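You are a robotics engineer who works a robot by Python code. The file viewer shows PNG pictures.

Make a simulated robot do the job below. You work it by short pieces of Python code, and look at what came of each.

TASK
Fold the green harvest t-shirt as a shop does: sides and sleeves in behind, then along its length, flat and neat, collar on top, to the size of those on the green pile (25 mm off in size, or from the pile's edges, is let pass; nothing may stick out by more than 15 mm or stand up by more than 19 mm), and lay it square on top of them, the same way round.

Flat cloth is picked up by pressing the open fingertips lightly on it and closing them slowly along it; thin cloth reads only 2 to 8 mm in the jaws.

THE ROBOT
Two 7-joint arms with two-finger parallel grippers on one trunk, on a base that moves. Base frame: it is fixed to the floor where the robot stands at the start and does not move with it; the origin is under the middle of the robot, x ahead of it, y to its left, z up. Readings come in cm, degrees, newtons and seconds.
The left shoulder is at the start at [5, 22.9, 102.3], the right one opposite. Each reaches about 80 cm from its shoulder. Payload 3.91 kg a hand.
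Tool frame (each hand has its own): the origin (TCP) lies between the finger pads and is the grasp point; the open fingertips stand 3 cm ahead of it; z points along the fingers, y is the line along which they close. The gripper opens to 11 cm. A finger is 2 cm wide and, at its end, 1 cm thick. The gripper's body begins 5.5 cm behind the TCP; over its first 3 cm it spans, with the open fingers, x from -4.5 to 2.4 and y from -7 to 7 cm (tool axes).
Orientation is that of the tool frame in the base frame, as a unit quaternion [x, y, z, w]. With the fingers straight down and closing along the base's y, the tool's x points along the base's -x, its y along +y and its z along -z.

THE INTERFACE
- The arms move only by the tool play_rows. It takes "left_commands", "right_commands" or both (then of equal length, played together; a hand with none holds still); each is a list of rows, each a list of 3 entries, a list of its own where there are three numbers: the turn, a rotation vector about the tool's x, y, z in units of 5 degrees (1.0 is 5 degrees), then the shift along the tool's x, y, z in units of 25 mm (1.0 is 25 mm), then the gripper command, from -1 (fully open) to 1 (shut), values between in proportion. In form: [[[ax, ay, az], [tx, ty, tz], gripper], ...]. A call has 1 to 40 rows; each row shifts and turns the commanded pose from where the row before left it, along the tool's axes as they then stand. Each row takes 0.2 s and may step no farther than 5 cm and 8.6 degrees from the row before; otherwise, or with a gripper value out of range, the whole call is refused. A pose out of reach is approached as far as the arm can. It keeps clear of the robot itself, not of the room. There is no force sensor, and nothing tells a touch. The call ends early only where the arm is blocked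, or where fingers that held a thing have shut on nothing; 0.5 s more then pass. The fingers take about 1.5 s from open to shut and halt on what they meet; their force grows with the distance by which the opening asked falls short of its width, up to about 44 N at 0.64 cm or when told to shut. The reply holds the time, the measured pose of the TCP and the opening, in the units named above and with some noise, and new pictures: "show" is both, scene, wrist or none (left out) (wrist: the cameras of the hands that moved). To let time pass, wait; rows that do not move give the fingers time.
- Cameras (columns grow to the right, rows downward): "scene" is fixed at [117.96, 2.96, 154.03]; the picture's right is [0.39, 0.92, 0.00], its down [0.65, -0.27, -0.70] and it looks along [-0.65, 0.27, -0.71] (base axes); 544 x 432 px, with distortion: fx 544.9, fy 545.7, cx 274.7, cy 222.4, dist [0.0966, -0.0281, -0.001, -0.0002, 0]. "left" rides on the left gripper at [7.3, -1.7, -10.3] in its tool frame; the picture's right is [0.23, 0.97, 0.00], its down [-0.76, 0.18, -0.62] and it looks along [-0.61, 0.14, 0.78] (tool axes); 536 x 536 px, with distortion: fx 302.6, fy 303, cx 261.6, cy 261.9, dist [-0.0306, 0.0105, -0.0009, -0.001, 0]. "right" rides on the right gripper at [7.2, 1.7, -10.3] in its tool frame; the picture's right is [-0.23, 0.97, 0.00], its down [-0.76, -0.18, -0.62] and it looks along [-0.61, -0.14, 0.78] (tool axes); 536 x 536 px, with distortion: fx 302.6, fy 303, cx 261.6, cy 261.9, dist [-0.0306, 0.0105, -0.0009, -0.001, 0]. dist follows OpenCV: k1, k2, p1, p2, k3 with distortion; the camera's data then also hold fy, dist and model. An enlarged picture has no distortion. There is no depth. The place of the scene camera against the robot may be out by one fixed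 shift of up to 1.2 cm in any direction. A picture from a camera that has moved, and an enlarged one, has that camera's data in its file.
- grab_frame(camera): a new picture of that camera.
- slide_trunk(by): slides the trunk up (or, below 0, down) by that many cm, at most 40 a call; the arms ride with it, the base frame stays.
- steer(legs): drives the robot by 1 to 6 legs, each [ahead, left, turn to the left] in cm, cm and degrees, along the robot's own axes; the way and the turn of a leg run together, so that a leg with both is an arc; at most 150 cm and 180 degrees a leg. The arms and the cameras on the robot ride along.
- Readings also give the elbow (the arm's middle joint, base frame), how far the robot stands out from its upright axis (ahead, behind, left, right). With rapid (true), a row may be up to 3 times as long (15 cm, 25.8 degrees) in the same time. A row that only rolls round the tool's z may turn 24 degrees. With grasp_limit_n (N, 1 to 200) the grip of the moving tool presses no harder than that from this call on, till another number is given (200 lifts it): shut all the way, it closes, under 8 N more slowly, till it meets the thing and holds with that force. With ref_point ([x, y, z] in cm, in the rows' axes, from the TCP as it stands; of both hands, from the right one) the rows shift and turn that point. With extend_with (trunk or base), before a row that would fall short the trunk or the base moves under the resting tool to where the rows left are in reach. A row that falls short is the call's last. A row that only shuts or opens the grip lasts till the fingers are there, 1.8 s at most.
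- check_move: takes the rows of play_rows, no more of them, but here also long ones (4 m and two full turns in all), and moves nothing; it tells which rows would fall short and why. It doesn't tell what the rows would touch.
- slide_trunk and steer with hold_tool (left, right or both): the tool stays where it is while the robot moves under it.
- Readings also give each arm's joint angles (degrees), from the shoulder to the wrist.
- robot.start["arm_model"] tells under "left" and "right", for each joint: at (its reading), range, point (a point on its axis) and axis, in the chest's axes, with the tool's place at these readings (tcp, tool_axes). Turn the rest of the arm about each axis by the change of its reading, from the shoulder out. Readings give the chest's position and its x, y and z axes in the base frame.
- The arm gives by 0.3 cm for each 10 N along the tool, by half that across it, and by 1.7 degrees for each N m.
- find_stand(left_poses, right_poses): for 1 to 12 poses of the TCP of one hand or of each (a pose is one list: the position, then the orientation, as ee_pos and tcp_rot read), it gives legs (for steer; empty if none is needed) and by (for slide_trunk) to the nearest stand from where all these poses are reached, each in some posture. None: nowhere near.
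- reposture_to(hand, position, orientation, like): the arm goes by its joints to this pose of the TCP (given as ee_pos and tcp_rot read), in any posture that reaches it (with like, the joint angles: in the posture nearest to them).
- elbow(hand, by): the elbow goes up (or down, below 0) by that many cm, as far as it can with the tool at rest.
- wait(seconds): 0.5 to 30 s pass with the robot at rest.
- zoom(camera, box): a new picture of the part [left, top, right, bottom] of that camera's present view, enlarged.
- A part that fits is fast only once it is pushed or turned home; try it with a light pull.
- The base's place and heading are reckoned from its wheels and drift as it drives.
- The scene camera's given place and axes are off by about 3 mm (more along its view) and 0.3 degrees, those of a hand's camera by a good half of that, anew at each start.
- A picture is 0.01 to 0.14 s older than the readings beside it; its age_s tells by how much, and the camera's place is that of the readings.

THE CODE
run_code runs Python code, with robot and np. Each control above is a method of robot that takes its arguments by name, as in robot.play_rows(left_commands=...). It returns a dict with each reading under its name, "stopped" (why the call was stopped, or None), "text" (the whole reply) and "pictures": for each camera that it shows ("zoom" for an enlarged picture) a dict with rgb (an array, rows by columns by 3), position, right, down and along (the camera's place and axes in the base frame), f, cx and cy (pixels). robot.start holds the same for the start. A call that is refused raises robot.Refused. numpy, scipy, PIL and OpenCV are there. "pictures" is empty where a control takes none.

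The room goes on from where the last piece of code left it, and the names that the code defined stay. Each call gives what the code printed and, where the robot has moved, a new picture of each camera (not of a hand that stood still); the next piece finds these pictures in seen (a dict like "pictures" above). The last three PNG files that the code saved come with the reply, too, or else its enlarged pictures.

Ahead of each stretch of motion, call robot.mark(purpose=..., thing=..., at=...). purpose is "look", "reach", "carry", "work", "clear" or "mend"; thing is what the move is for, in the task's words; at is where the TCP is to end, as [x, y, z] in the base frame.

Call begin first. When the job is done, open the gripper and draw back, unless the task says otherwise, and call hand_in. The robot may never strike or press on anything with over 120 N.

Request:
begin()

```text
The code runs in /workdir/runs/start0.
clock: 0.0
left_ee_pos: [32.52, 38.78, 104.4]
left_tcp_rot: [0.002, 1.0, -0.004, -0.001]
left_finger_gap: 11.0
left_joint angles: [5.6, 116.9, 17.2, 110.1, 124.1, -100.3, 25.9]
left_elbow: [5.48, 50.29, 116.9]
right_ee_pos: [34.92, 2.67, 114.35]
right_tcp_rot: [0.0, 1.0, 0.002, -0.001]
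right_finger_gap: 11.0
right_joint angles: [144.5, 6.5, -101.8, 77.3, -36.2, 98.5, -110.9]
right_elbow: [23.4, -24.51, 127.3]
trunk travel left (down, up): [-24.3, 26.0]
robot x, y, heading: [-0.17, -0.25, 0.1]
stands out: [40.0, 30.0, 57.0, 31.0]
chest position: [-0.02, -0.01, 102.26]
chest axes: [[1.0, 0.0, 0.0], [0.0, 1.0, 0.0], [0.0, 0.0, 1.0]]
at 0 s; pictures: scene, right, left
```

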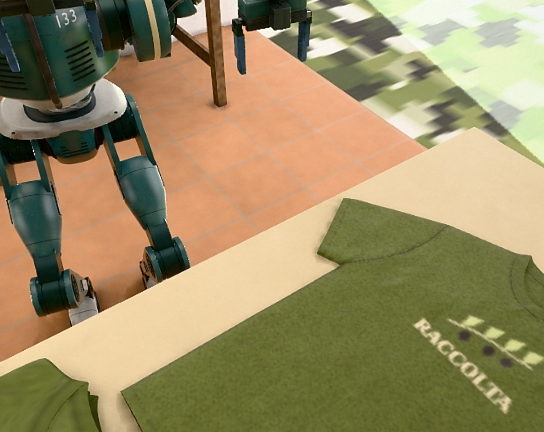

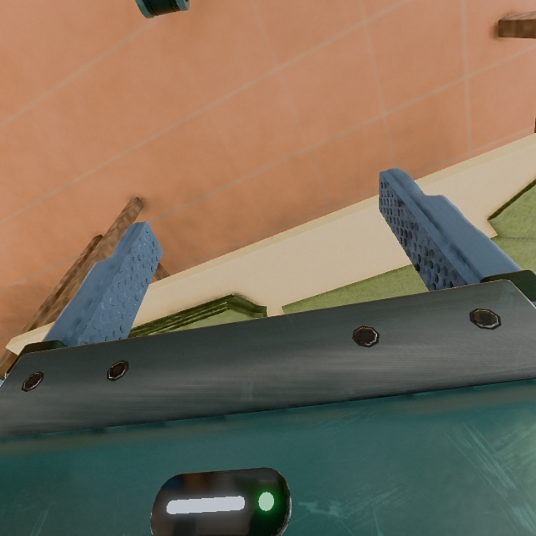

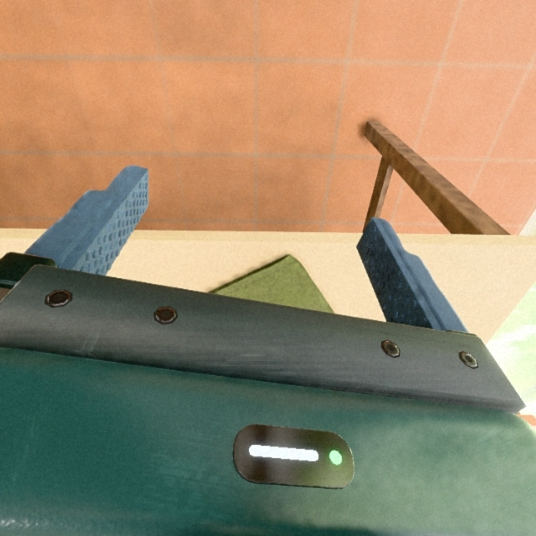

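```python
import numpy as np, json
s=robot.start
for k,v in s.items():
    if k=='pictures':
        for c,p in v.items():
            print(c,{kk:(vv if kk!='rgb' else vv.shape) for kk,vv in p.items()})
    else: print(k,v)
import os; print(os.listdir('.'))
```

```text
stopped None
text clock: 0.0
left_ee_pos: [32.52, 38.78, 104.4]
left_tcp_rot: [0.002, 1.0, -0.004, -0.001]
left_finger_gap: 11.0
left_joint angles: [5.6, 116.9, 17.2, 110.1, 124.1, -100.3, 25.9]
left_elbow: [5.48, 50.29, 116.9]
right_ee_pos: [34.92, 2.67, 114.35]
right_tcp_rot: [0.0, 1.0, 0.002, -0.001]
right_finger_gap: 11.0
right_joint angles: [144.5, 6.5, -101.8, 77.3, -36.2, 98.5, -110.9]
right_elbow: [23.4, -24.51, 127.3]
trunk travel left (down, up): [-24.3, 26.0]
robot x, y, heading: [-0.17, -0.25, 0.1]
stands out: [40.0, 30.0, 57.0, 31.0]
chest position: [-0.02, -0.01, 102.26]
chest axes: [[1.0, 0.0, 0.0], [0.0, 1.0, 0.0], [0.0, 0.0, 1.0]]
clock 0.0
left_ee_pos [32.52, 38.78, 104.4]
left_tcp_rot [0.002, 1.0, -0.004, -0.001]
left_finger_gap 11.0
left_joint angles [5.6, 116.9, 17.2, 110.1, 124.1, -100.3, 25.9]
left_elbow [5.48, 50.29, 116.9]
right_ee_pos [34.92, 2.67, 114.35]
right_tcp_rot [0.0, 1.0, 0.002, -0.001]
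right_finger_gap 11.0
right_joint angles [144.5, 6.5, -101.8, 77.3, -36.2, 98.5, -110.9]
right_elbow [23.4, -24.51, 127.3]
trunk travel left (down, up) [-24.3, 26.0]
robot x, y, heading [-0.17, -0.25, 0.1]
stands out [40.0, 30.0, 57.0, 31.0]
chest position [-0.02, -0.01, 102.26]
chest axes [[1.0, 0.0, 0.0], [0.0, 1.0, 0.0], [0.0, 0.0, 1.0]]
scene {'position': array([117.96,   2.96, 154.03]), 'right': array([0.3865, 0.9223, 0.    ]), 'down': array([ 0.6545, -0.2743, -0.7045]), 'along': array([-0.6498,  0.2723, -0.7097]), 'f': 544.9, 'cx': 274.7, 'cy': 222.4, 'fy': 545.7, 'dist': array([ 0.0966, -0.0281, -0.001 , -0.0002,  0.    ]), 'model': 'radial', 'age_s': 0.066, 'rgb': (432, 544, 3)}
right {'position': array([ 27.68,   4.18, 124.73]), 'right': array([0.2281, 0.9736, 0.0036]), 'down': array([ 0.7615, -0.1807,  0.6224]), 'along': array([ 0.6066, -0.1392, -0.7827]), 'f': 302.6, 'cx': 261.6, 'cy': 261.9, 'fy': 303.0, 'dist': array([-0.0306,  0.0105, -0.0009, -0.001 ,  0.    ]), 'model': 'radial', 'age_s': 0.042, 'rgb': (536, 536, 3)}
left {'position': array([ 25.18,  37.19, 114.65]), 'right': array([-0.223 ,  0.9748, -0.0062]), 'down': array([0.7625, 0.1784, 0.6219]), 'along': array([ 0.6073,  0.134 , -0.7831]), 'f': 302.6, 'cx': 261.6, 'cy': 261.9, 'fy': 303.0, 'dist': array([-0.0306,  0.0105, -0.0009, -0.001 ,  0.    ]), 'model': 'radial', 'age_s': 0.017, 'rgb': (536, 536, 3)}
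arm_model {'left': {'at': [5.6, 116.92, 17.19, 110.1, 124.05, -100.28, 25.89], 'range': [[-66.0, 170.0], [-23.0, 147.0], [-147.0, 147.0], [2.0, 144.0], [-164.0, 164.0], [-115.0, 115.0], [-172.0, 172.0]], 'point': [[5.0, 16.46, 0.0], [5.0, 22.9, 0.0], [4.59, 31.19, 4.19], [5.48, 50.27, 14.68], [14.52, 47.71, 17.49], [32.55, 38.9, 21.14], [32.54, 38.86, 15.64]], 'axis': [[0.0, -1.0, 0.0], [0.9952, 0.0, 0.0976], [0.0442, -0.8917, -0.4505], [0.3772, 0.4325, -0.8189], [-0.8839, 0.432, -0.179], [-0.4402, -0.8979, 0.0068], [0.0024, 0.0064, 1.0]], 'slides': [False, False, False, False, False, False, False], 'tcp': [32.5, 38.77, 2.14], 'tool_axes': [[-1.0, 0.004, 0.0024], [0.0039, 1.0, -0.0064], [-0.0024, -0.0064, -1.0]]}, 'right': {'at': [144.48, 6.48, -101.85, 77.26, -36.24, 98.47, -110.85], 'range': [[-66.0, 170.0], [-23.0, 147.0], [-147.0, 147.0], [2.0, 144.0], [-164.0, 164.0], [-115.0, 115.0], [-172.0, 172.0]], 'point': [[5.0, -16.46, 0.0], [5.0, -22.9, 0.0], [10.37, -23.95, 7.52], [23.36, -24.45, 25.01], [27.77, -16.23, 28.04], [34.97, 2.61, 31.09], [34.95, 2.63, 25.59]], 'axis': [[0.0, -1.0, 0.0], [0.814, 0.0, -0.5809], [0.5772, -0.1128, 0.8088], [-0.7832, 0.204, 0.5874], [0.3529, 0.9236, 0.1497], [-0.9343, 0.3564, 0.0036], [-0.0025, 0.0036, -1.0]], 'slides': [False, False, False, False, False, False, False], 'tcp': [34.92, 2.68, 12.09], 'tool_axes': [[-1.0, 0.0005, 0.0025], [0.0005, 1.0, 0.0036], [-0.0025, 0.0036, -1.0]]}}
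['now.json', '.link', '.new', '.mark', '.shown', 'printed.txt', 'pics']
at 0 s; pictures: none, as the robot has not moved
```

```python
import cv2
from PIL import Image
from scipy.spatial.transform import Rotation as Rot
def ray(p,u,v):
    K=np.array([[p['f'],0,p['cx']],[0,p.get('fy',p['f']),p['cy']],[0,0,1]])
    d=p.get('dist'); d=np.zeros(5) if d is None else np.array(d,float)
    x,y=cv2.undistortPoints(np.array([[[u,v]]],float),K,d)[0,0]
    r=x*np.array(p['right'])+y*np.array(p['down'])+np.array(p['along'])
    return np.array(p['position'],float),r/np.linalg.norm(r)
def onz(p,u,v,z):
    o,r=ray(p,u,v); return o+r*(z-o[2])/r[2]
def tri(*obs):
    A=np.zeros((3,3));b=np.zeros(3);rs=[]
    for p,u,v in obs:
        o,r=ray(p,u,v);M=np.eye(3)-np.outer(r,r);A+=M;b+=M@o;rs.append((o,M))
    X=np.linalg.solve(A,b);return X,[round(np.linalg.norm(M@(X-o)),2) for o,M in rs]
def proj(p,X):
    X=np.atleast_2d(np.array(X,float))-np.array(p['position'])
    c=np.stack([X@np.array(p['right']),X@np.array(p['down']),X@np.array(p['along'])],1)
    x=c[:,0]/c[:,2];y=c[:,1]/c[:,2]
    d=p.get('dist'); d=np.zeros(5) if d is None else np.array(d,float)
    r2=x*x+y*y;k=1+d[0]*r2+d[1]*r2*r2+d[4]*r2**3
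    xd=x*k+2*d[2]*x*y+d[3]*(r2+2*x*x);yd=y*k+d[2]*(r2+2*y*y)+2*d[3]*x*y
    uv=np.stack([p['f']*xd+p['cx'],p.get('fy',p['f'])*yd+p['cy']],1)
    uv[(c[:,2]<=0)|(r2>3)]=-1e4
    return uv
P0=robot.start['pictures']
for c in P0: Image.fromarray(P0[c]['rgb']).resize((P0[c]['rgb'].shape[1]*2,P0[c]['rgb'].shape[0]*2),Image.BICUBIC).save(f'p0_{c}.png')
print(tri((P0['scene'],345,198.5),(P0['left'],289,255)))
print(tri((P0['scene'],318,253),(P0['right'],488,220)))
print(tri((P0['scene'],121,391),(P0['right'],283,307)))
```

```text
(array([49.72275567, 46.64623116, 80.32206921]), [np.float64(0.06), np.float64(0.06)])
(array([61.32472743, 35.24949549, 81.34781963]), [np.float64(0.24), np.float64(0.24)])
(array([74.07194004, -2.14685246, 81.28564226]), [np.float64(0.2), np.float64(0.2)])
at 0 s; pictures: p0_scene.png, p0_right.png, p0_left.png
```

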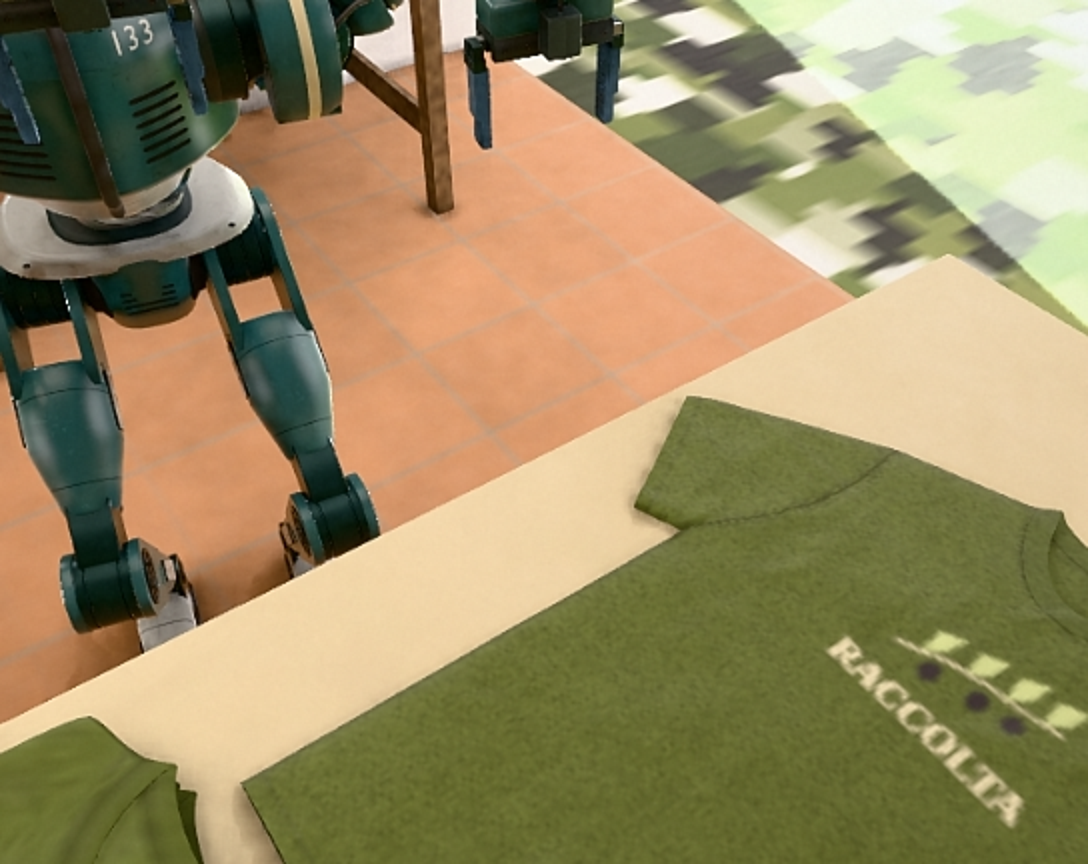

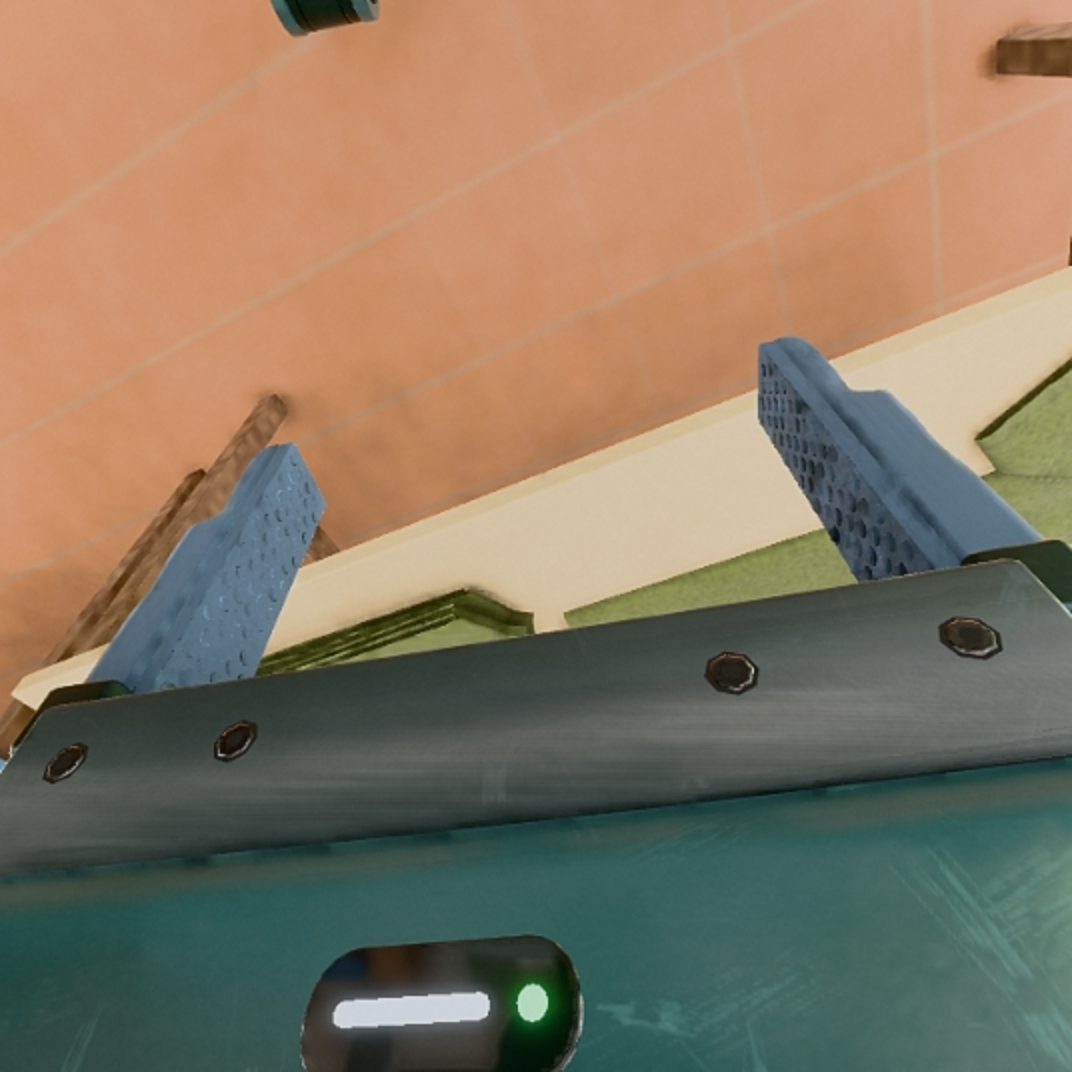

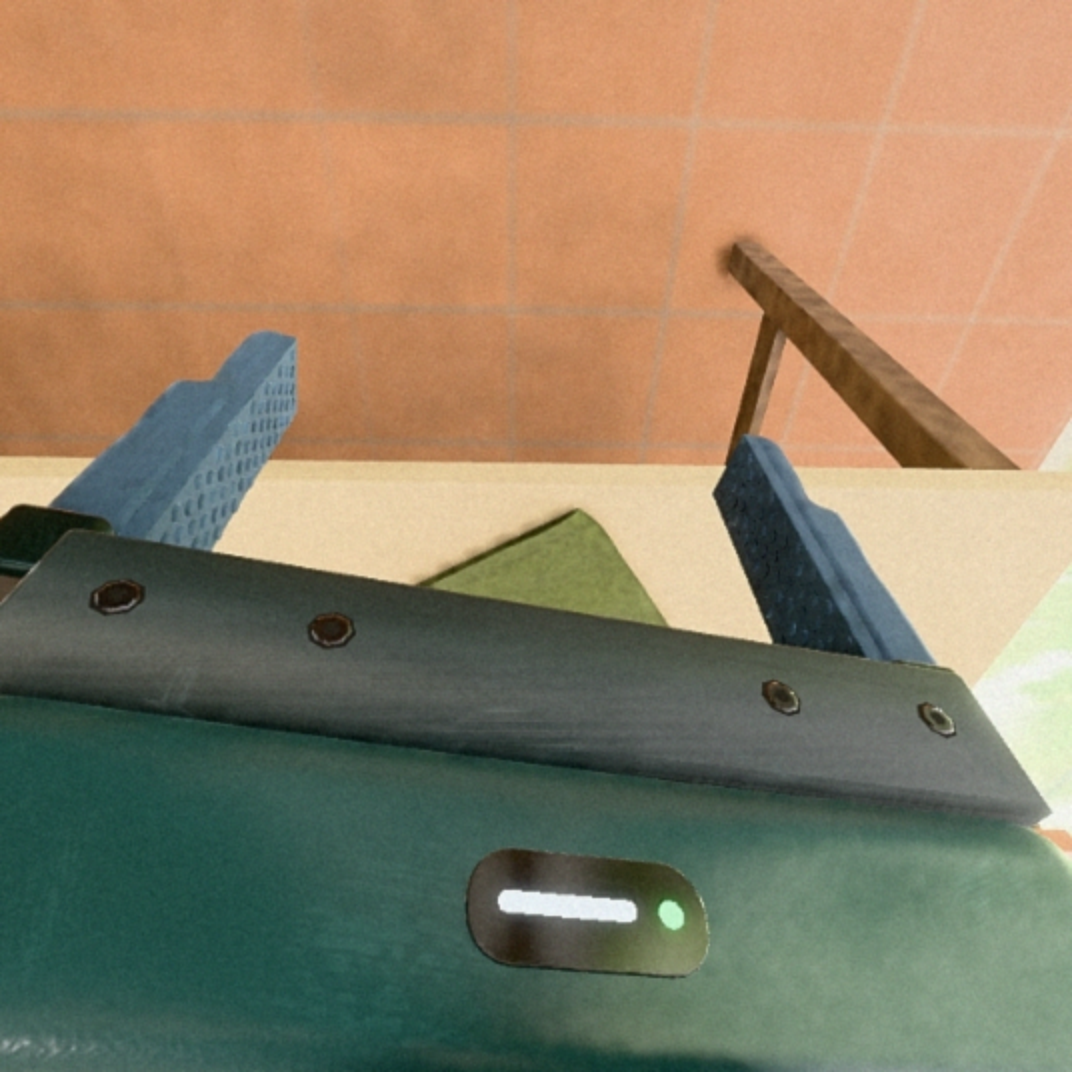

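```python
from PIL import ImageDraw
def ortho(p,z,xr=(30,140),yr=(-70,100),s=6,grid=10,name=None):
    # image: up = +x, left = +y
    xs=xr[1]-np.arange(int((xr[1]-xr[0])*s))/s; ys=yr[1]-np.arange(int((yr[1]-yr[0])*s))/s
    Y,X=np.meshgrid(ys,xs)
    uv=proj(p,np.stack([X.ravel(),Y.ravel(),np.full(X.size,z)],1)).astype(np.float32)
    im=cv2.remap(p['rgb'],uv[:,0].reshape(X.shape),uv[:,1].reshape(X.shape),cv2.INTER_CUBIC)
    if grid is None: return im
    return gridded(im,xr,yr,s,grid,name)
def gridded(im,xr,yr,s,grid,name=None):
    I=Image.fromarray(im);d=ImageDraw.Draw(I,'RGBA')
    for x in range(int(np.ceil(xr[0]/grid))*grid,int(xr[1])+1,grid):
        r=(xr[1]-x)*s;d.line([(0,r),(I.width,r)],fill=(255,255,255,70));d.text((2,r-11),str(x),fill=(255,0,0,255))
    for y in range(int(np.ceil(yr[0]/grid))*grid,int(yr[1])+1,grid):
        c=(yr[1]-y)*s;d.line([(c,0),(c,I.height)],fill=(255,255,255,70));d.text((c+2,2),str(y),fill=(255,0,0,255))
    if name: I.save(name)
    return I
for c in P0: ortho(P0[c],80.6,name=f'o_{c}.png')
```

```text
at 0 s; pictures: o_scene.png, o_right.png, o_left.png
```

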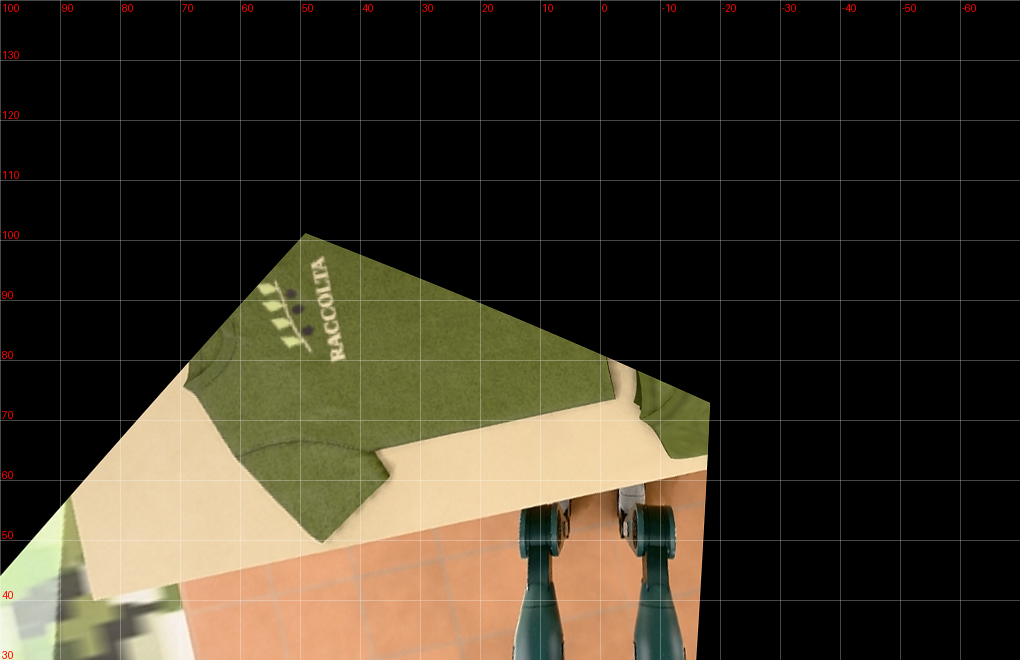

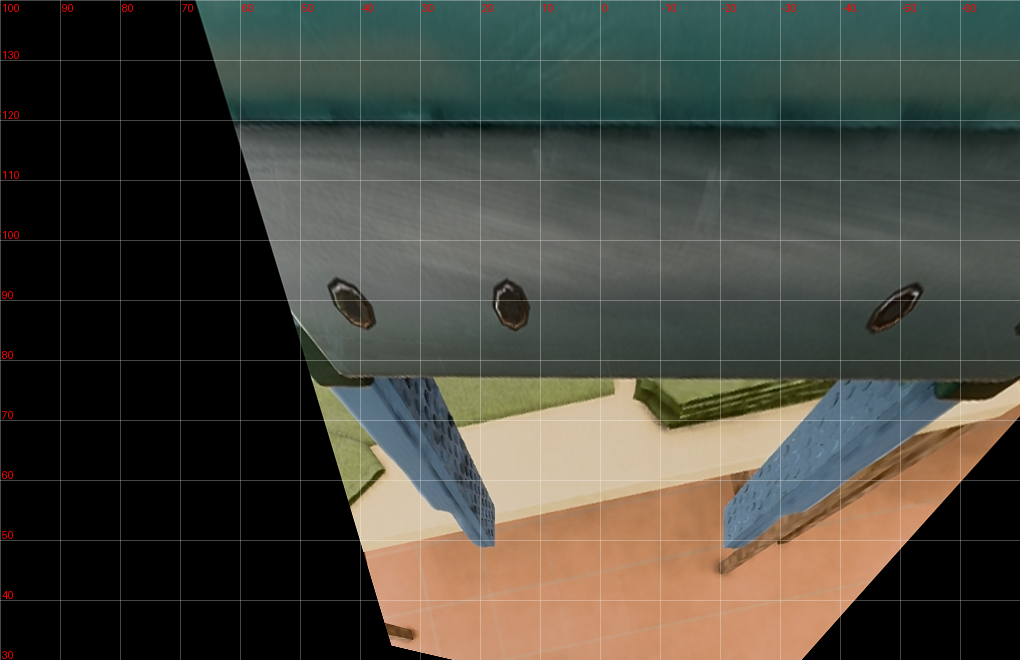

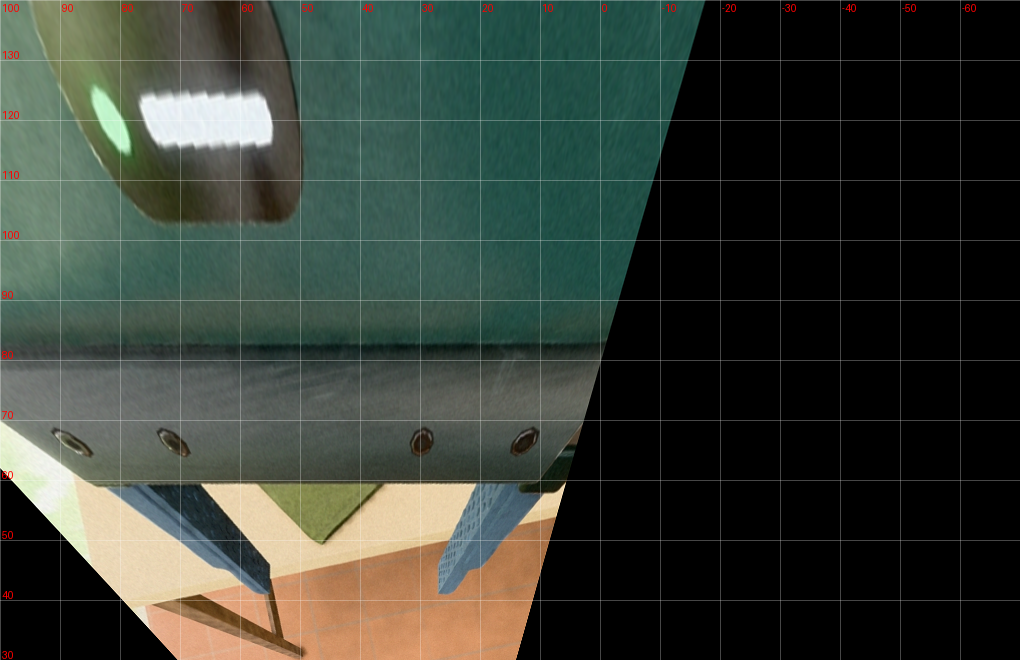

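```python
from scipy.spatial.transform import Slerp
R0=Rot.from_matrix(np.diag([-1.,1,-1]))
def Rz(a): return Rot.from_euler('z',a,degrees=True)
def Ry(a): return Rot.from_euler('y',a,degrees=True)
def Rx(a): return Rot.from_euler('x',a,degrees=True)
def ori(yaw=0,tilt=0,roll=0): # lean the fingers by tilt toward direction yaw; roll about the tool's z
    return Rz(yaw)*Ry(-tilt)*R0*Rz(roll)
last=robot.start
cmd={h:dict(p=np.array(last[h+'_ee_pos'],float),R=Rot.from_quat(last[h+'_tcp_rot']),g=-1.0) for h in('left','right')}
def sync(r,hands=('left','right')):
    for h in hands:
        cmd[h]['p']=np.array(r[h+'_ee_pos'],float);cmd[h]['R']=Rot.from_quat(r[h+'_tcp_rot'])
def G(gap): return float(np.clip(1-2*gap/11.0,-1,1))
def to_rows(h,poses,start=None):
    p,R=(cmd[h]['p'],cmd[h]['R']) if start is None else start
    rows=[]
    for q,Q,g in poses:
        q=np.array(q,float)
        rows.append([[float(x) for x in np.degrees((R.inv()*Q).as_rotvec())/5],[float(x) for x in R.inv().apply(q-p)/2.5],float(g)])
        p,R=q,Q
    return rows
def seg(a,b,n,ease=True):
    out=[];S=Slerp([0,1],Rot.concatenate([a[1],b[1]]))
    for i in range(1,n+1):
        t=i/n
        if ease: t=0.5*t+0.5*(0.5-0.5*np.cos(np.pi*t))
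        out.append((np.array(a[0])*(1-t)+np.array(b[0])*t,S(t),a[2]*(1-t)+b[2]*t))
    return out
def cur(h): return (cmd[h]['p'].copy(),cmd[h]['R'],cmd[h]['g'])
def nsteps(a,b,v=3.5,w=6.0):
    return int(max(1,np.ceil(np.linalg.norm(np.array(a[0])-np.array(b[0]))/v),np.ceil(np.degrees((a[1].inv()*b[1]).magnitude())/w)))
def report(r):
    print('t',r['clock'],'stopped',r['stopped'])
    for h in('left','right'):
        e=np.array(r[h+'_ee_pos'])-cmd[h]['p'];a=np.degrees((cmd[h]['R'].inv()*Rot.from_quat(r[h+'_tcp_rot'])).magnitude())
        print(h,r[h+'_ee_pos'],'err',e.round(2),round(a,1),'gap',r[h+'_finger_gap'],'q',r[h+'_joint angles'],'elb',r[h+'_elbow'])
    print('base',r['robot x, y, heading'],'chest',r['chest position'],'out',r['stands out'])
def check(L=None,R=None):
    kw={}
    if L is not None: kw['left_commands']=to_rows('left',L)
    if R is not None: kw['right_commands']=to_rows('right',R)
    r=robot.check_move(**kw);print(r['text']);return r
def play(L=None,R=None,show='none',quiet=False,**k):
    global last
    n=len(L if L is not None else R)
    for i in range(0,n,40):
        kw=dict(k)
        if L is not None: kw['left_commands']=to_rows('left',L[i:i+40])
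        if R is not None: kw['right_commands']=to_rows('right',R[i:i+40])
        if show!='none' and i+40>=n: kw['show']=show
        r=robot.play_rows(**kw);last=r
        for h,T in(('left',L),('right',R)):
            if T is not None:
                q=T[min(i+40,n)-1];cmd[h].update(p=np.array(q[0],float),R=q[1],g=q[2])
        if r['stopped']:
            print('STOPPED',r['text']);report(r);sync(r);return r
    if not quiet: report(r)
    return r
for nm,c,u,v in [('legL','left',369,125),('legR','right',138,202)]: print(nm,onz(P0[c],u,v,0))
print(onz(P0['right'],6,347,80.5))
Lt=(np.array([42,34,126.]),ori(0,25),-1);Rt=(np.array([42,-8,128.]),ori(0,22),-1)
n=max(nsteps(cur('left'),Lt),nsteps(cur('right'),Rt))
L=seg(cur('left'),Lt,n);R=seg(cur('right'),Rt,n)
r=check(L,R)
```

```text
legL [44.48608918 80.3360658   0.        ]
legR [ 7.74138533e+01 -6.48990831e+01  1.42108547e-14]
[ 73.46778801 -70.55884043  80.5       ]
every row is in reach
at 0 s; pictures: scene
```

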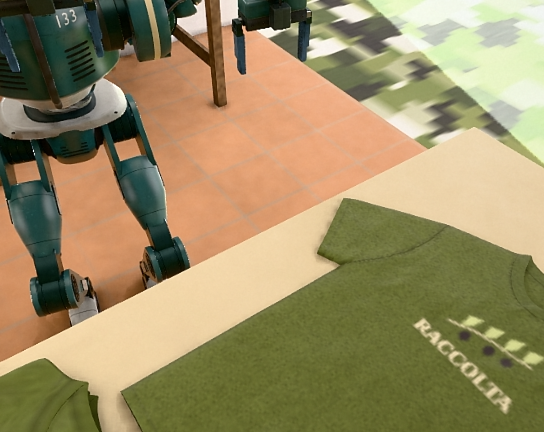

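```python
robot.mark(purpose="look",thing="green harvest t-shirt and green pile",at=[42,-8,128])
r=play(L,R,show='both')
P1=r['pictures']
for c in('left','right'): ortho(P1[c],80.6,xr=(30,160),yr=(-80,100),name=f'o_{c}.png')
```

```text
t 1.9 stopped None
left [41.97, 33.93, 126.08] err [-0.03 -0.07  0.08] 0.2 gap 11.0 q [-8.4, 140.8, 41.0, 73.0, 130.1, -97.2, 17.5] elb [10.1, 41.5, 126.7]
right [42.05, -8.0, 128.0] err [0.05 0.   0.  ] 0.2 gap 11.0 q [152.1, 13.1, -103.3, 60.4, -54.1, 106.5, -132.1] elb [19.69, -27.99, 129.19]
base [-0.17, -0.25, 0.1] chest [0.01, -0.0, 102.31] out [44.0, 30.0, 48.0, 35.0]
at 2 s; pictures: scene, right, left, o_left.png, o_right.png
```

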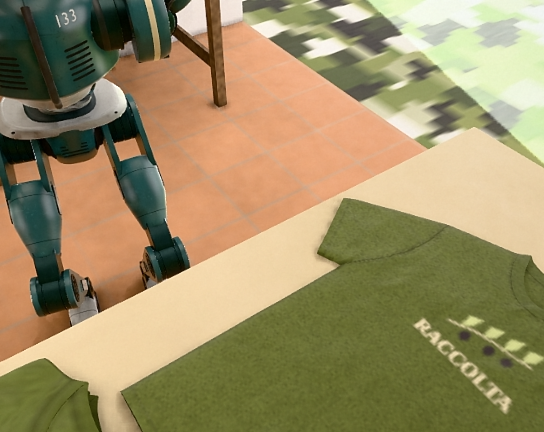

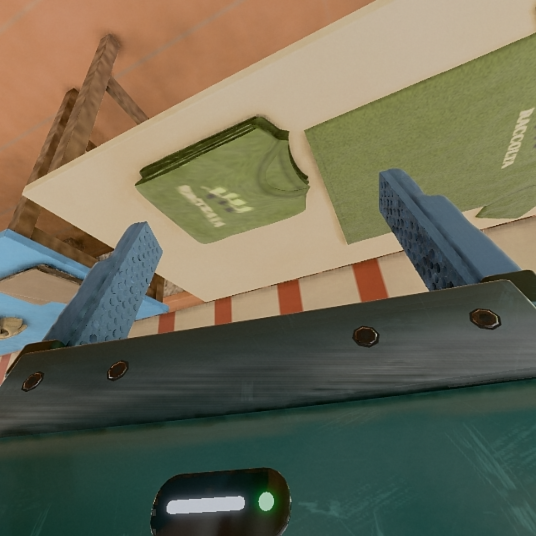

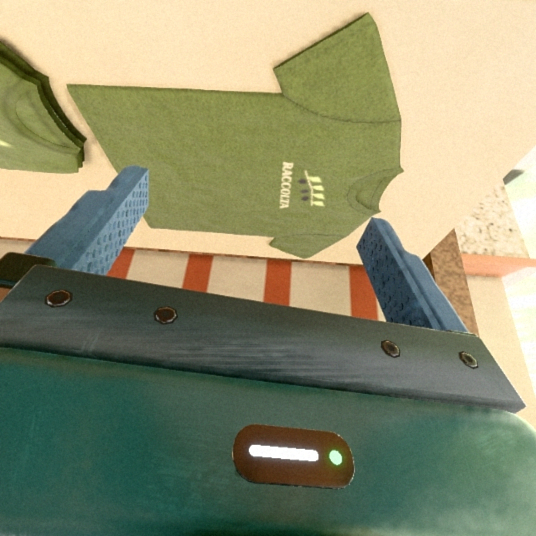

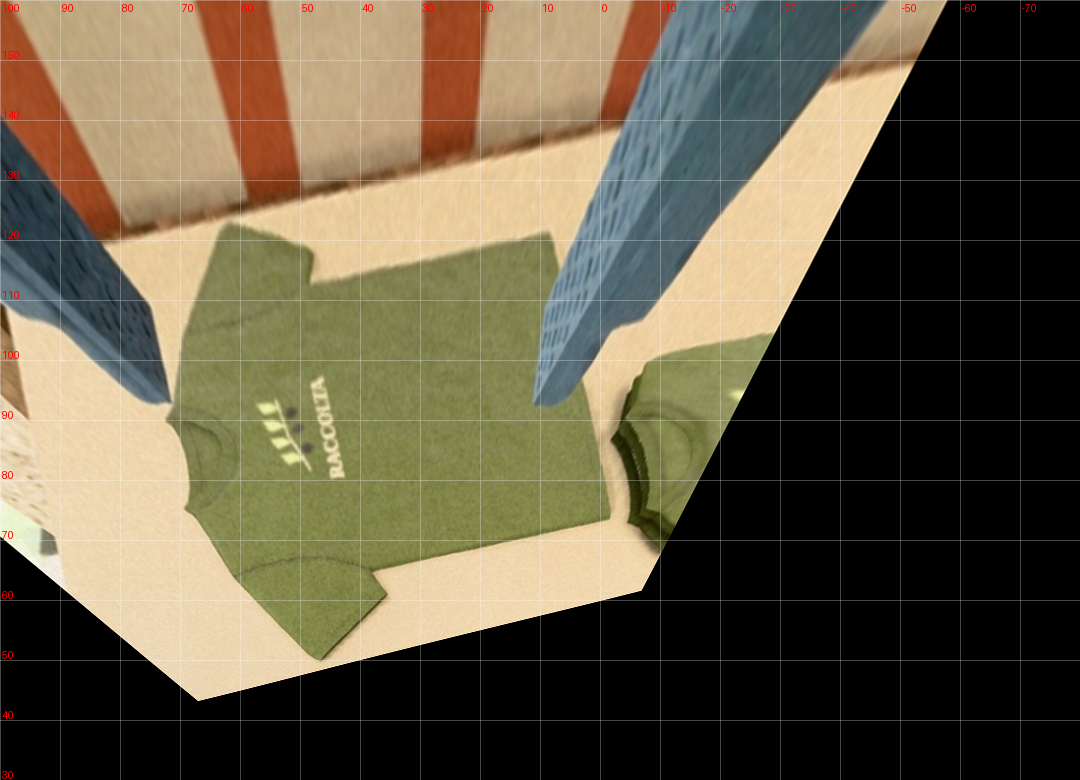

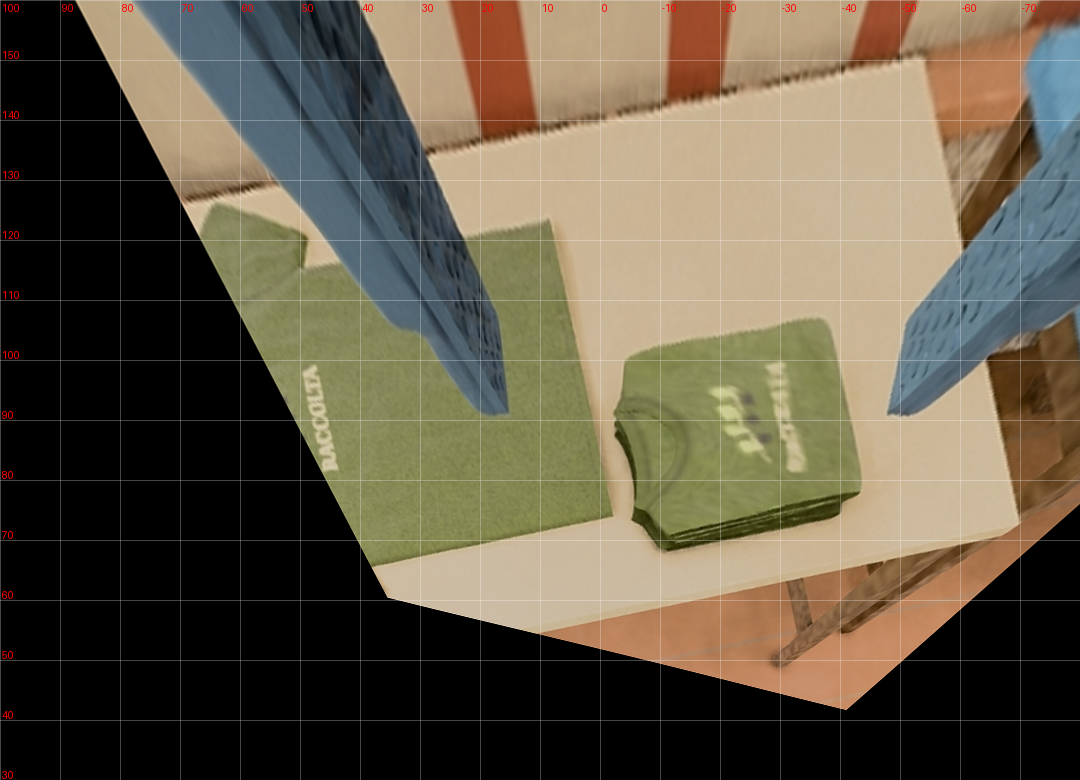

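```python
Z={}
Z['pileR']=robot.zoom(camera='right',box=[125,80,325,280])['pictures']['zoom']
Z['shirtL']=robot.zoom(camera='left',box=[230,0,430,270])['pictures']['zoom']
Z['pileS']=robot.zoom(camera='scene',box=[0,330,140,432])['pictures']['zoom']
for k in Z: print(k,Z[k]['rgb'].shape,{a:b for a,b in Z[k].items() if a!='rgb'})
```

```text
pileR (536, 536, 3) {'position': array([ 31.44,  -6.45, 134.88]), 'right': array([0.2115, 0.9739, 0.0828]), 'down': array([ 0.4728, -0.176 ,  0.8635]), 'along': array([ 0.8555, -0.1435, -0.4977]), 'f': 801.8, 'cx': 365.8, 'cy': 487.2, 'age_s': 0.044}
shirtL (536, 536, 3) {'position': array([ 30.98,  32.26, 132.29]), 'right': array([-0.2037,  0.9746, -0.0931]), 'down': array([0.4279, 0.1741, 0.8869]), 'along': array([ 0.8806,  0.1408, -0.4524]), 'f': 589.8, 'cx': 131.1, 'cy': 519.9, 'age_s': 0.02}
pileS (435, 544, 3) {'position': array([117.96,   2.96, 154.03]), 'right': array([0.3865, 0.9223, 0.    ]), 'down': array([ 0.6545, -0.2743, -0.7045]), 'along': array([-0.6498,  0.2723, -0.7097]), 'f': 2184.2, 'cx': 1074.3, 'cy': -405.5, 'age_s': 0.102}
at 2 s; pictures: 006_zoom.png, 007_zoom.png, 008_zoom.png
```

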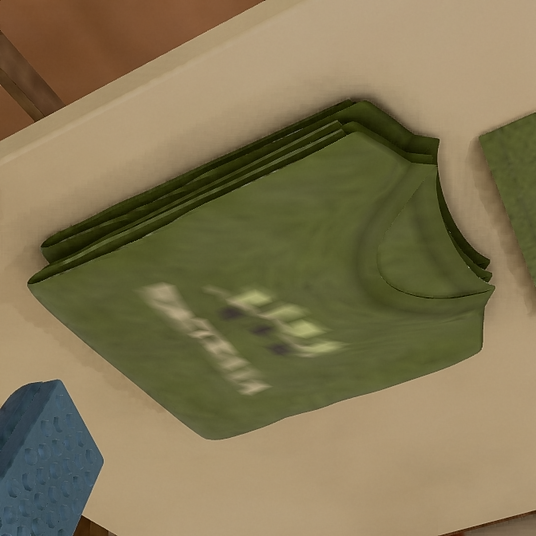

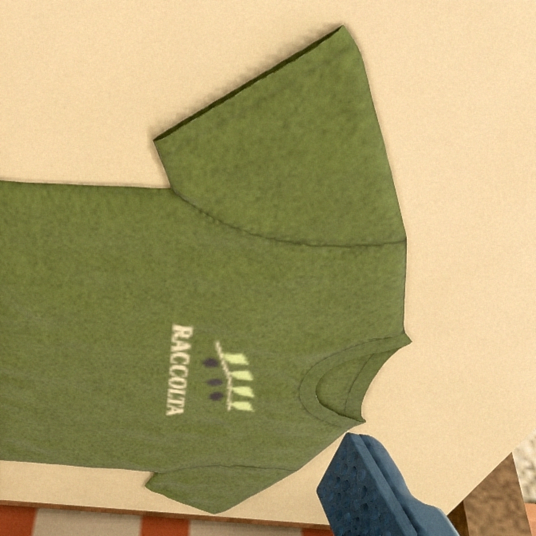

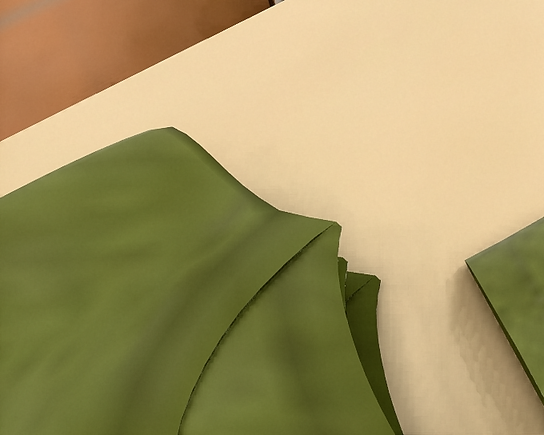

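```python
def zz(cam,cx,cy,w=45):
    W,H=(544,432) if cam=='scene' else (536,536)
    l=int(np.clip(cx-w,0,W-2*w));t=int(np.clip(cy-w,0,H-2*w))
    return robot.zoom(camera=cam,box=[l,t,l+2*w,t+2*w])['pictures']['zoom']
def sheet(ps,name,cols=3,lab=None):
    ims=[]
    for i,p in enumerate(ps):
        I=Image.fromarray(p['rgb']);d=ImageDraw.Draw(I,'RGBA')
        for k in range(0,600,50):
            d.line([(k,0),(k,8)],fill=(255,0,0,255));d.text((k+2,8),str(k),fill=(255,0,0,255));d.line([(0,k),(8,k)],fill=(255,0,0,255));d.text((10,k),str(k),fill=(255,0,0,255))
        ims.append(I)
    S=Image.new('RGB',(550*min(cols,len(ims)),550*((len(ims)-1)//cols+1)))
    for i,I in enumerate(ims): S.paste(I,(550*(i%cols),550*(i//cols)))
    S.save(name)
Z['a']=zz('left',50,100,70);Z['b']=zz('right',300,160,60);Z['c']=zz('scene',345,230,50);Z['d']=zz('left',320,55,60)
sheet([Z['a'],Z['b']],'s1.png',2);sheet([Z['c'],Z['d']],'s2.png',2)
```

```text
at 2 s; pictures: s1.png, s2.png
```

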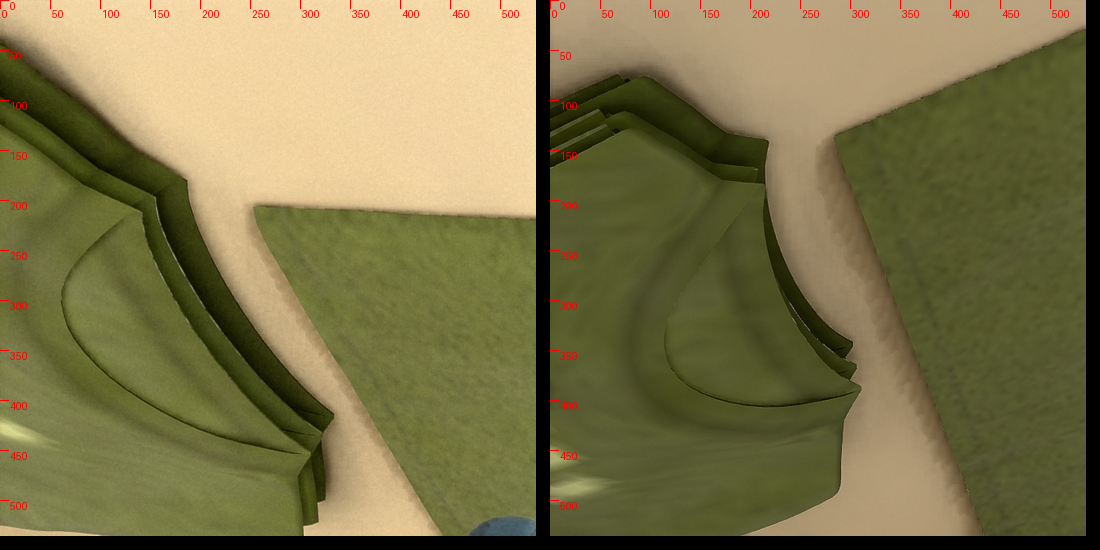

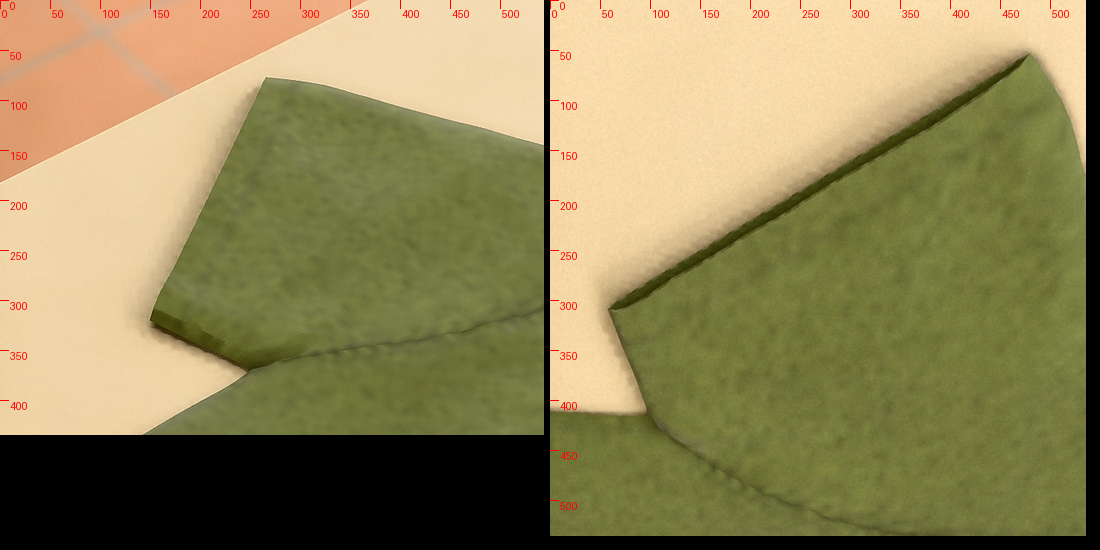

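```python
np.set_printoptions(precision=2,suppress=True)
print('hem near L/R',tri((Z['a'],254,206),(Z['b'],284,136)))
print('hem near L/S',tri((Z['a'],254,206),(Z['pileS'],466,261)))
print('hem near R/S',tri((Z['b'],284,136),(Z['pileS'],466,261)))
print('sleeve tip',tri((Z['c'],266,78),(Z['d'],480,54)))
print('sleeve low',tri((Z['c'],150,321),(Z['d'],59,309)))
print('armpit',tri((Z['c'],249,372),(Z['d'],97,414)))
print('pile top collar near L/R',tri((Z['a'],141,212),(Z['b'],215,184)))
print('pile top collar near all',tri((Z['a'],141,212),(Z['b'],215,184),(Z['pileS'],338,225)))
print('pile top collar far',tri((Z['a'],309,455),(Z['b'],311,388)))
print('pile bottom collar near',tri((Z['a'],187,180),(Z['b'],219,141)),tri((Z['a'],187,180),(Z['b'],219,141),(Z['pileS'],378,277)))
print('pile bottom collar far',tri((Z['a'],334,414),(Z['b'],303,343)))
print('pile top shoulder near',tri((Z['b'],80,129),(Z['pileS'],170,128)))
print('hem far',tri((P1['left'],149,227),(P1['right'],347,245)))
```

```text
hem near L/R (array([74.35, -1.97, 79.93]), [np.float64(0.19), np.float64(0.19)])
hem near L/S (array([73.73, -2.1 , 80.32]), [np.float64(0.42), np.float64(0.42)])
hem near R/S (array([73.84, -2.24, 80.91]), [np.float64(0.2), np.float64(0.2)])
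sleeve tip (array([49.74, 46.55, 80.67]), [np.float64(0.2), np.float64(0.2)])
sleeve low (array([60.96, 35.32, 80.58]), [np.float64(0.25), np.float64(0.25)])
armpit (array([64.8 , 37.89, 80.34]), [np.float64(0.22), np.float64(0.22)])
pile top collar near L/R (array([73.49, -5.59, 83.19]), [np.float64(0.16), np.float64(0.16)])
pile top collar near all (array([72.86, -5.61, 83.92]), [np.float64(0.52), np.float64(0.19), np.float64(0.52)])
pile top collar far (array([87.75, -2.28, 83.52]), [np.float64(0.25), np.float64(0.25)])
pile bottom collar near (array([73.91, -5.02, 79.76]), [np.float64(0.18), np.float64(0.18)]) (array([73.29, -5.06, 80.51]), [np.float64(0.52), np.float64(0.21), np.float64(0.52)])
pile bottom collar far (array([87.94, -2.16, 79.87]), [np.float64(0.31), np.float64(0.31)])
pile top shoulder near (array([ 67.48, -10.76,  85.54]), [np.float64(0.01), np.float64(0.01)])
hem far (array([121.82,   8.03,  80.98]), [np.float64(0.67), np.float64(0.67)])
at 2 s; pictures: none, as the robot has not moved
```

```python
e1=onz(P1['scene'],0,361.5,80);e2=onz(P1['scene'],474,127,80);print(e1,e2,np.degrees(np.arctan2(e1[0]-e2[0],e2[1]-e1[1])))
TH=12.3
TO=np.array([58.4,-2.0,0])  # a point on the near edge
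def T2B(a,b=None,z=None):
    v=np.array(a,float) if b is None else np.array([a,b,z],float)
    return Rz(TH).apply(v)+TO
def B2T(p): return Rz(-TH).apply(np.array(p,float)-TO)
print(B2T(e1),B2T(e2))
def orthoT(p,z,ar=(-5,85),br=(-75,95),s=6,grid=10,name=None):
    xs=ar[1]-np.arange(int((ar[1]-ar[0])*s))/s; ys=br[1]-np.arange(int((br[1]-br[0])*s))/s
    Y,X=np.meshgrid(ys,xs)
    uv=proj(p,T2B(np.stack([X.ravel(),Y.ravel(),np.full(X.size,z)],1))).astype(np.float32)
    im=cv2.remap(p['rgb'],uv[:,0].reshape(X.shape),uv[:,1].reshape(X.shape),cv2.INTER_CUBIC)
    if grid is None: return im
    return gridded(im,ar,br,s,grid,name)
Z['shL']=robot.zoom(camera='left',box=[60,0,420,270])['pictures']['zoom']
orthoT(Z['shL'],80.4,ar=(-5,85),br=(-5,95),s=10,grid=5,name='o1.png')
orthoT(Z['pileR'],85,ar=(0,50),br=(-50,5),s=16,grid=5,name='o2.png')
orthoT(P1['scene'],80.4,ar=(-5,65),br=(-15,95),s=10,grid=5,name='o3.png')
```

```text
[ 61.33 -17.86  80.  ] [39.57 84.97 80.  ] 11.949905205472321
[ -0.51 -16.12  80.  ] [ 0.13 88.99 80.  ]
at 2 s; pictures: o1.png, o2.png, o3.png
```

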